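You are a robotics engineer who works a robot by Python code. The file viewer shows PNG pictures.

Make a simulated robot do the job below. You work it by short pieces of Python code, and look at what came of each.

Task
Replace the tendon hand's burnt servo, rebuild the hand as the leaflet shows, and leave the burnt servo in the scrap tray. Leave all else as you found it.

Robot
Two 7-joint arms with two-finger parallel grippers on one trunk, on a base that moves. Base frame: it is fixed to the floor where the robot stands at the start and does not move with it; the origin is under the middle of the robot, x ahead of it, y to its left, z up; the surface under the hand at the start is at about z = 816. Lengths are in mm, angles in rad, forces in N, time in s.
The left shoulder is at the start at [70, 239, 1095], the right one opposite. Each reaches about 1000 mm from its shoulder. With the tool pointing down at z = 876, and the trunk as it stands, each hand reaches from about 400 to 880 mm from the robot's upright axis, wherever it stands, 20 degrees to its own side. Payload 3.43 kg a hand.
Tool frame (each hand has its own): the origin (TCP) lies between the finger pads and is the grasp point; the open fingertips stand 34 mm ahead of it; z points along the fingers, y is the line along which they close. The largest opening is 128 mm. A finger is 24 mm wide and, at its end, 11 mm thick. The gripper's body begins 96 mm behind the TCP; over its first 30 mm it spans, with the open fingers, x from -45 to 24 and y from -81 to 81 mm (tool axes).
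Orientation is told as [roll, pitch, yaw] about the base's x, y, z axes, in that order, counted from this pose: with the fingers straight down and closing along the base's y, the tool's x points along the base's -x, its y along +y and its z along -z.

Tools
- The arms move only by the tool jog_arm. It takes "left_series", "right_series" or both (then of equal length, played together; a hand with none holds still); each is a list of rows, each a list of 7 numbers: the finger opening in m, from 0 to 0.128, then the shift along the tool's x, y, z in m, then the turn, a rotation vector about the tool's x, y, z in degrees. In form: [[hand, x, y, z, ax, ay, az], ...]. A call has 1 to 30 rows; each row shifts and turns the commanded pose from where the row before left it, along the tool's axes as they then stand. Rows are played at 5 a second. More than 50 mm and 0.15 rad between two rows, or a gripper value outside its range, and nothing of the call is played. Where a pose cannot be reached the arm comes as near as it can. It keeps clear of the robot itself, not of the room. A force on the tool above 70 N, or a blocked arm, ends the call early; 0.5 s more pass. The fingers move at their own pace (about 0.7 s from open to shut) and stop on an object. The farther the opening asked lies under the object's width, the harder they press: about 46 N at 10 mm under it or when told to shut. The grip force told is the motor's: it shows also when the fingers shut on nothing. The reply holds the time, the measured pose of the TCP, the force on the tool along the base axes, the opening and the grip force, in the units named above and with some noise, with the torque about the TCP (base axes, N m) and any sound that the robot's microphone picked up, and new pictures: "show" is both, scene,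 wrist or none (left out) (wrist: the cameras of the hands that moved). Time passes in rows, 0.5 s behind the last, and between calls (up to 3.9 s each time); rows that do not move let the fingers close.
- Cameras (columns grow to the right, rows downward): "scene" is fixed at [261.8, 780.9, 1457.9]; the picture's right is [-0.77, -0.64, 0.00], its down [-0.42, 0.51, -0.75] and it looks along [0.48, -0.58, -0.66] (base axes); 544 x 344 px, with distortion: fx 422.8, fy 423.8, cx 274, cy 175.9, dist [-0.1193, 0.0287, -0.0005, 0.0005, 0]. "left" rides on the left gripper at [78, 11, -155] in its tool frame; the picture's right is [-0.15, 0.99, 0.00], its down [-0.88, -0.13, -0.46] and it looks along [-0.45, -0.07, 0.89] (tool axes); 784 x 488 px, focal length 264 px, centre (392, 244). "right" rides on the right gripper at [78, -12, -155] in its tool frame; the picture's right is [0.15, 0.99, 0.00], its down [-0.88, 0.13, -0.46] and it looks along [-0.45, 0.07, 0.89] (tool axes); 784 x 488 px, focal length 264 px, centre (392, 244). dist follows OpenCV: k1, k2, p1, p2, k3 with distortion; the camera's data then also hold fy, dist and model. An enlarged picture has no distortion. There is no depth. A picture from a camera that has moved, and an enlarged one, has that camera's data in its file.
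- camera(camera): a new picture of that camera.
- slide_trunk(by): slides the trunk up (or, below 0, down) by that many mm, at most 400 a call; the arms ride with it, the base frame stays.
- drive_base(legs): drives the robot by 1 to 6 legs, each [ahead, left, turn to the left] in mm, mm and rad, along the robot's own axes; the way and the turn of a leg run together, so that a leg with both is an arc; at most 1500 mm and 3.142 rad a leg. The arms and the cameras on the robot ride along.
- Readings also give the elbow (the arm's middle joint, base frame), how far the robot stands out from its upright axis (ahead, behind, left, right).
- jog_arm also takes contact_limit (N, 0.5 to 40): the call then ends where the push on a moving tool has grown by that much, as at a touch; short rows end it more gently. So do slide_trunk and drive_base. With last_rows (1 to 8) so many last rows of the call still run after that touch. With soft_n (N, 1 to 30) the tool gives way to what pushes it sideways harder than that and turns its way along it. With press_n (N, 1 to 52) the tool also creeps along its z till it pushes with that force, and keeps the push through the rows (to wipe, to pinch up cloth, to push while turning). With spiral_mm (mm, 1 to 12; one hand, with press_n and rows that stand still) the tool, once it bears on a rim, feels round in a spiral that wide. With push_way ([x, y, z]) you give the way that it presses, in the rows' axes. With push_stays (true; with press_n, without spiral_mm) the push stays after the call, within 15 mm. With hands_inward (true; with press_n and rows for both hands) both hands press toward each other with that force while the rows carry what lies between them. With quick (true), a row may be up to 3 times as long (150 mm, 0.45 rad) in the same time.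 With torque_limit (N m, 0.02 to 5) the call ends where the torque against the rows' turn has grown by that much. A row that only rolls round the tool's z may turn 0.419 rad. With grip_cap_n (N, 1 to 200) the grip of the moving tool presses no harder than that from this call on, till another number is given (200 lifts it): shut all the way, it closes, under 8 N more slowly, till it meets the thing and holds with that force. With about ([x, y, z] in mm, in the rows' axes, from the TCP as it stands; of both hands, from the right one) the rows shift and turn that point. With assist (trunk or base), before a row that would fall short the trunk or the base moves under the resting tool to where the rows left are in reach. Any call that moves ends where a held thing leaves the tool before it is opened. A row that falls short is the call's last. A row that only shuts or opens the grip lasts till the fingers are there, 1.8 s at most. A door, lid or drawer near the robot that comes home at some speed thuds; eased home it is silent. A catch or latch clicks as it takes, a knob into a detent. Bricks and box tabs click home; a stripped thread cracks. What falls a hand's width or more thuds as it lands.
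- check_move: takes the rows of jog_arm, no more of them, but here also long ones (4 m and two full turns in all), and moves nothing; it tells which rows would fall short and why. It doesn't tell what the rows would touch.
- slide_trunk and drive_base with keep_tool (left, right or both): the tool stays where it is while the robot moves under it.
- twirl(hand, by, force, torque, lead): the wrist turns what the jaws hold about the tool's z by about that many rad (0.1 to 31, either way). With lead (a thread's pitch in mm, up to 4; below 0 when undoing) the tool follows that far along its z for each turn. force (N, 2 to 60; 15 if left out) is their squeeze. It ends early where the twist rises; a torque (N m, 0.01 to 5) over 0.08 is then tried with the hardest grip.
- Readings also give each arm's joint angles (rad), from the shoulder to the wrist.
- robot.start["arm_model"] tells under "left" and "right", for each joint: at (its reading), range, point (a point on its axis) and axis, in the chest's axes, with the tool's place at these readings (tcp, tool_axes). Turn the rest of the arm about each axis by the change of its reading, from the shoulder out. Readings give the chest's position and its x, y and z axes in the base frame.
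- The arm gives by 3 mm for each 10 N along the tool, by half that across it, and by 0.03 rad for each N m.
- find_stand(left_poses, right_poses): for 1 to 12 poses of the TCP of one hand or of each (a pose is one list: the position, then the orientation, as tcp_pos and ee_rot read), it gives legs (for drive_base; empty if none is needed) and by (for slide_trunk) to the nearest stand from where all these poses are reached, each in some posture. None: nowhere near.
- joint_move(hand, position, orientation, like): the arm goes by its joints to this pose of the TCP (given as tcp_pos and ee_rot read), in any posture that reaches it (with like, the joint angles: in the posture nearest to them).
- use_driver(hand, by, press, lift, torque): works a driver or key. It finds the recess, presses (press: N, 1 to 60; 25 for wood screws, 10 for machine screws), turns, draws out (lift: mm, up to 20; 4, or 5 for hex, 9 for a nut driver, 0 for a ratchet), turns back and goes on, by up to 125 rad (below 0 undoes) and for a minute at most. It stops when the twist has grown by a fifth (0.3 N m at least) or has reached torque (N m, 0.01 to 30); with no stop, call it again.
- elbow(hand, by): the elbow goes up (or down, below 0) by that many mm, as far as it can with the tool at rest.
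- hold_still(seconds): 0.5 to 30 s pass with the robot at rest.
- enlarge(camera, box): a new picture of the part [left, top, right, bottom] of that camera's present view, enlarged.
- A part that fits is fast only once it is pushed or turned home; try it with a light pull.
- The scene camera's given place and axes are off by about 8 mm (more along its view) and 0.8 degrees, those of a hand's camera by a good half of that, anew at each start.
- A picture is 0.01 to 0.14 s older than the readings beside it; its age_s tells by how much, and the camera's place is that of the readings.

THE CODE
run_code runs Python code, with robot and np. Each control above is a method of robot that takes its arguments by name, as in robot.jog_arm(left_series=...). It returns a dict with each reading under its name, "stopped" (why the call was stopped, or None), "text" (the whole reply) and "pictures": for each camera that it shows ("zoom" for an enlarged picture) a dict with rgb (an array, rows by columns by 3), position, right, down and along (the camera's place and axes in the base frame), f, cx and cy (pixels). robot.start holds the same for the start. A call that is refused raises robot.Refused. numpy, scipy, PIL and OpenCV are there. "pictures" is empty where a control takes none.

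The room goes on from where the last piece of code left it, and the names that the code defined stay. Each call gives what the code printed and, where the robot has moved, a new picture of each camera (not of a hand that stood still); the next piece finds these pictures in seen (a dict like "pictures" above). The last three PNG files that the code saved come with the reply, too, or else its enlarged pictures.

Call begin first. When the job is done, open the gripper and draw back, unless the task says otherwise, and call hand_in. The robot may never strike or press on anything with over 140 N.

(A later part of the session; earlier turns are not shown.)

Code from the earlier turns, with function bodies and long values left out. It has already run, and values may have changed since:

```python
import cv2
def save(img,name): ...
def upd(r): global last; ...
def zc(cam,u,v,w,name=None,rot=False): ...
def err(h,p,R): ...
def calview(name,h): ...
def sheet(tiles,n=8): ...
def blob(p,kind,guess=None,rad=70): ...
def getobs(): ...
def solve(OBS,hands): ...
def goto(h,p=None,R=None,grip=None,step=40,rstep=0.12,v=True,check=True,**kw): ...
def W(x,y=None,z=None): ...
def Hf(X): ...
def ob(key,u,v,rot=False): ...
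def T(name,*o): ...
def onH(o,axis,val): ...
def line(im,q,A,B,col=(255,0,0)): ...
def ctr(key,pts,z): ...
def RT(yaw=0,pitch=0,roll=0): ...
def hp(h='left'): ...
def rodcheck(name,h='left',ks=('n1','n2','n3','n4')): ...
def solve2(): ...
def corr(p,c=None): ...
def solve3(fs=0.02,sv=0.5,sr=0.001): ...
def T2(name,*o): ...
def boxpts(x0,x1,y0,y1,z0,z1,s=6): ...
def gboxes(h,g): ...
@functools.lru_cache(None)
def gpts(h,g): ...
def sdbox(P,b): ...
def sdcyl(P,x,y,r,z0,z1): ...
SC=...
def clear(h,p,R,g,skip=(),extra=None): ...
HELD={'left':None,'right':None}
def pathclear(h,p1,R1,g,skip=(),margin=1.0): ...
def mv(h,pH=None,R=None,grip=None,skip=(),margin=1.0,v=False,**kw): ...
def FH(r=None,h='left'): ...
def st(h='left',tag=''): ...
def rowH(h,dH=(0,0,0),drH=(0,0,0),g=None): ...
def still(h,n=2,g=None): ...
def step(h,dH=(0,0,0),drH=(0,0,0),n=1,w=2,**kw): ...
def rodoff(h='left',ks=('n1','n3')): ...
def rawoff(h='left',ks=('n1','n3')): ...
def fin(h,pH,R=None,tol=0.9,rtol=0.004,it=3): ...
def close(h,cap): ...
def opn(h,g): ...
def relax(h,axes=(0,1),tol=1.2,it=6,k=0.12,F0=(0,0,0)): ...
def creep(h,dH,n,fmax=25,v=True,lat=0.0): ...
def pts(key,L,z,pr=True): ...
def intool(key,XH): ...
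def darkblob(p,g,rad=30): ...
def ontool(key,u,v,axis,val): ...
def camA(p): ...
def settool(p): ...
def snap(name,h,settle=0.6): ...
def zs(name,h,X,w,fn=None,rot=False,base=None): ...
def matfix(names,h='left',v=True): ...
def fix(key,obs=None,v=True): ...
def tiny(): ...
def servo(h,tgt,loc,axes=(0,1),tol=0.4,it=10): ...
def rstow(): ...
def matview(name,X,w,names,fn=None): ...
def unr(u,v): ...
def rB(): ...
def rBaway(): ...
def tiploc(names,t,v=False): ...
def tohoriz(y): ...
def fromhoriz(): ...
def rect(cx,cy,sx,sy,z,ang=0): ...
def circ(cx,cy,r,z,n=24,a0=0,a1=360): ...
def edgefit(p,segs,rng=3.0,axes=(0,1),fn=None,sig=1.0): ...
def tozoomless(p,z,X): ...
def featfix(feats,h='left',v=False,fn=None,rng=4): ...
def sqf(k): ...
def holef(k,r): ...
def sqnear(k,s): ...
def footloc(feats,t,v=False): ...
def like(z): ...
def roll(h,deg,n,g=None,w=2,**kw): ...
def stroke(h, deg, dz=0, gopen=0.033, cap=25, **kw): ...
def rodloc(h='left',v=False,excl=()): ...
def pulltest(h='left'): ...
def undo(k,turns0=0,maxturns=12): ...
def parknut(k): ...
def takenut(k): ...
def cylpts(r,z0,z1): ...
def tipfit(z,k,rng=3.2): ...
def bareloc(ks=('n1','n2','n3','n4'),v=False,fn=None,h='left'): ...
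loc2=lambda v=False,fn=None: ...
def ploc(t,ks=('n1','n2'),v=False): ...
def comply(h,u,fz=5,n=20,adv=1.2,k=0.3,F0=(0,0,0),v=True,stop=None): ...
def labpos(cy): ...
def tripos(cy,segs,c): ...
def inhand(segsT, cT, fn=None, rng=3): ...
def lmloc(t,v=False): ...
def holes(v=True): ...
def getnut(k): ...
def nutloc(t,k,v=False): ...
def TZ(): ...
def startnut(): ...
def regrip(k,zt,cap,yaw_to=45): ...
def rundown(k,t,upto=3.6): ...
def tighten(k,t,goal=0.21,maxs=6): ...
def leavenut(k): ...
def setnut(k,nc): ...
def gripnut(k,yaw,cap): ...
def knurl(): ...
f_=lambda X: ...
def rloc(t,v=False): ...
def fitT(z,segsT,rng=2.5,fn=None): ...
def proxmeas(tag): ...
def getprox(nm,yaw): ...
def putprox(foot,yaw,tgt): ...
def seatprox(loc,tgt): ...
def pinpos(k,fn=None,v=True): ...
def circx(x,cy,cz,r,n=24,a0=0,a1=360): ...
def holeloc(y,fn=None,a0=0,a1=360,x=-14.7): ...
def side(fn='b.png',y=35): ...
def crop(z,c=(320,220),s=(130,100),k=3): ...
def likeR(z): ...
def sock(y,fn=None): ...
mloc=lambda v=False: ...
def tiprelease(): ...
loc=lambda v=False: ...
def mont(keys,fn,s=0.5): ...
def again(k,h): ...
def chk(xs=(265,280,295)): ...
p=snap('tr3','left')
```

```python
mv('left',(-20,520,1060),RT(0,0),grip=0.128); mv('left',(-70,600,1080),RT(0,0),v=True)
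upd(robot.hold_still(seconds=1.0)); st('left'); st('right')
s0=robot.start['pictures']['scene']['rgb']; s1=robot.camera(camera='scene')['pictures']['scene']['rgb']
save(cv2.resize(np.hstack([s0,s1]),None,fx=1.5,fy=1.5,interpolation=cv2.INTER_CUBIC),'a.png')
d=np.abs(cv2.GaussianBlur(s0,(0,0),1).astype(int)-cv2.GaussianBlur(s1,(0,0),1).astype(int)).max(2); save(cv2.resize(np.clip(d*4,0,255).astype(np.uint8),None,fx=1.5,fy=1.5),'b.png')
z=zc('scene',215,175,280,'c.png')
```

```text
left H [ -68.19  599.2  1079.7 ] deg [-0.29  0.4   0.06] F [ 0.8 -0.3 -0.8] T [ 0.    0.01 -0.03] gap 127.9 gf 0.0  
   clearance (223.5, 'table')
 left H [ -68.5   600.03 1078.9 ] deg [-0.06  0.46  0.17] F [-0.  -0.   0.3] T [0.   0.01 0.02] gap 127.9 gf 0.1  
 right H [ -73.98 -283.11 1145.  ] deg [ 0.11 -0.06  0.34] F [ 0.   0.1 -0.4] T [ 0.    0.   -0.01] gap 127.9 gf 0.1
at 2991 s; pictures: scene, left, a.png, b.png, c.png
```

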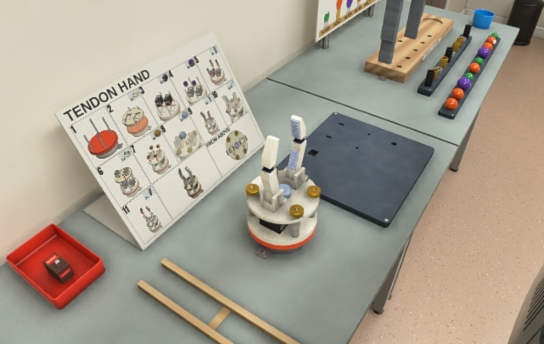

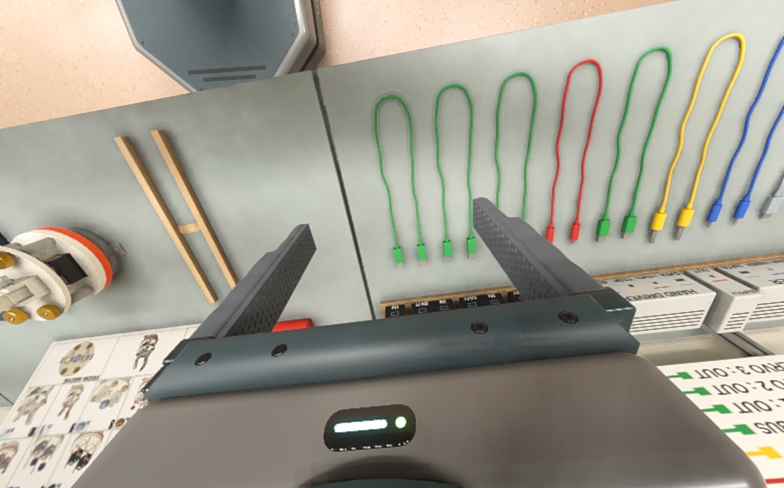

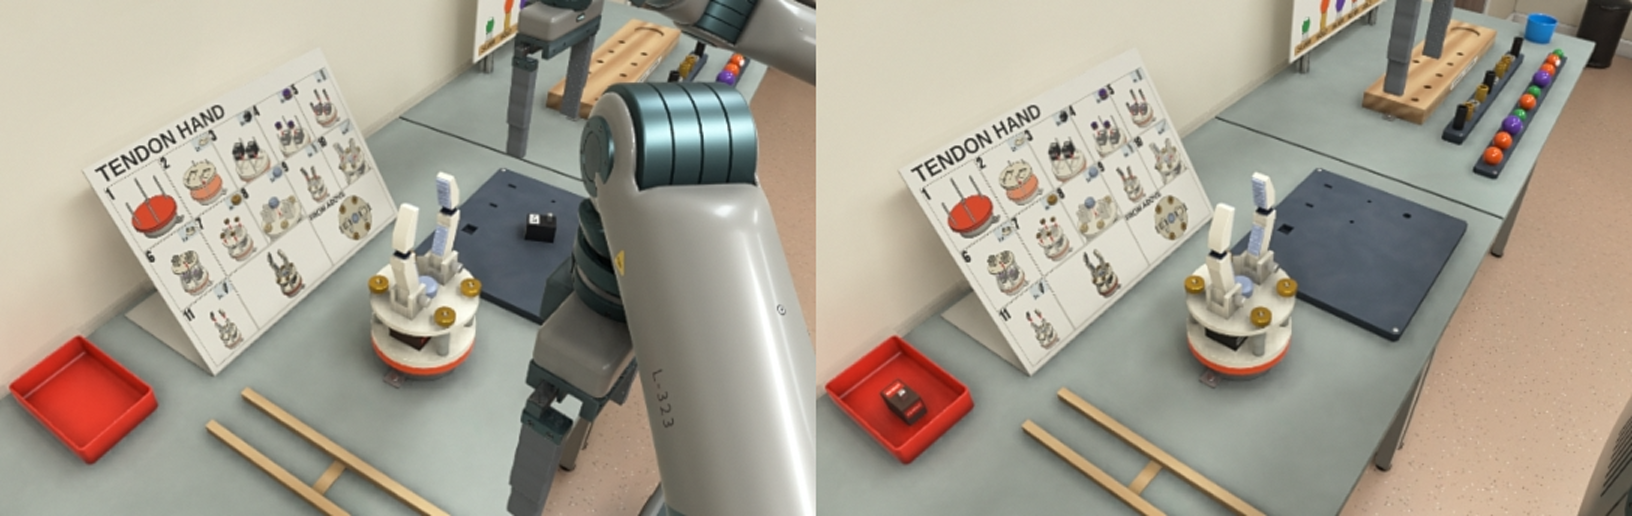

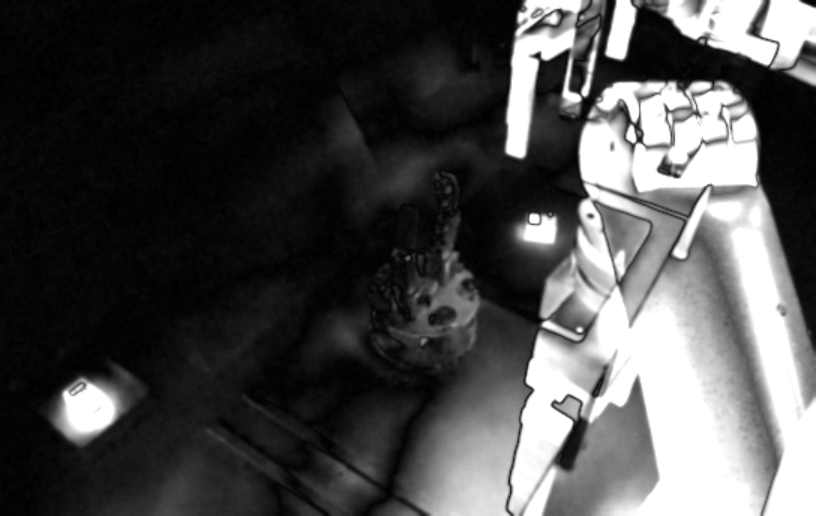

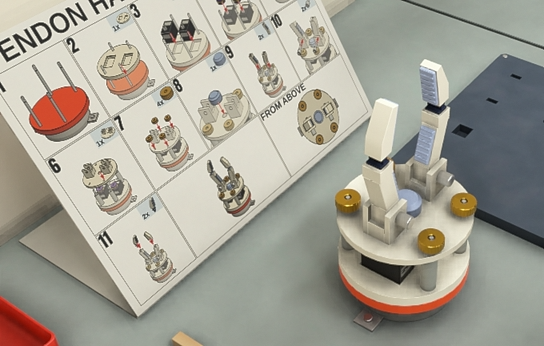

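Request:
hand_in()

```text
Handed in.
```

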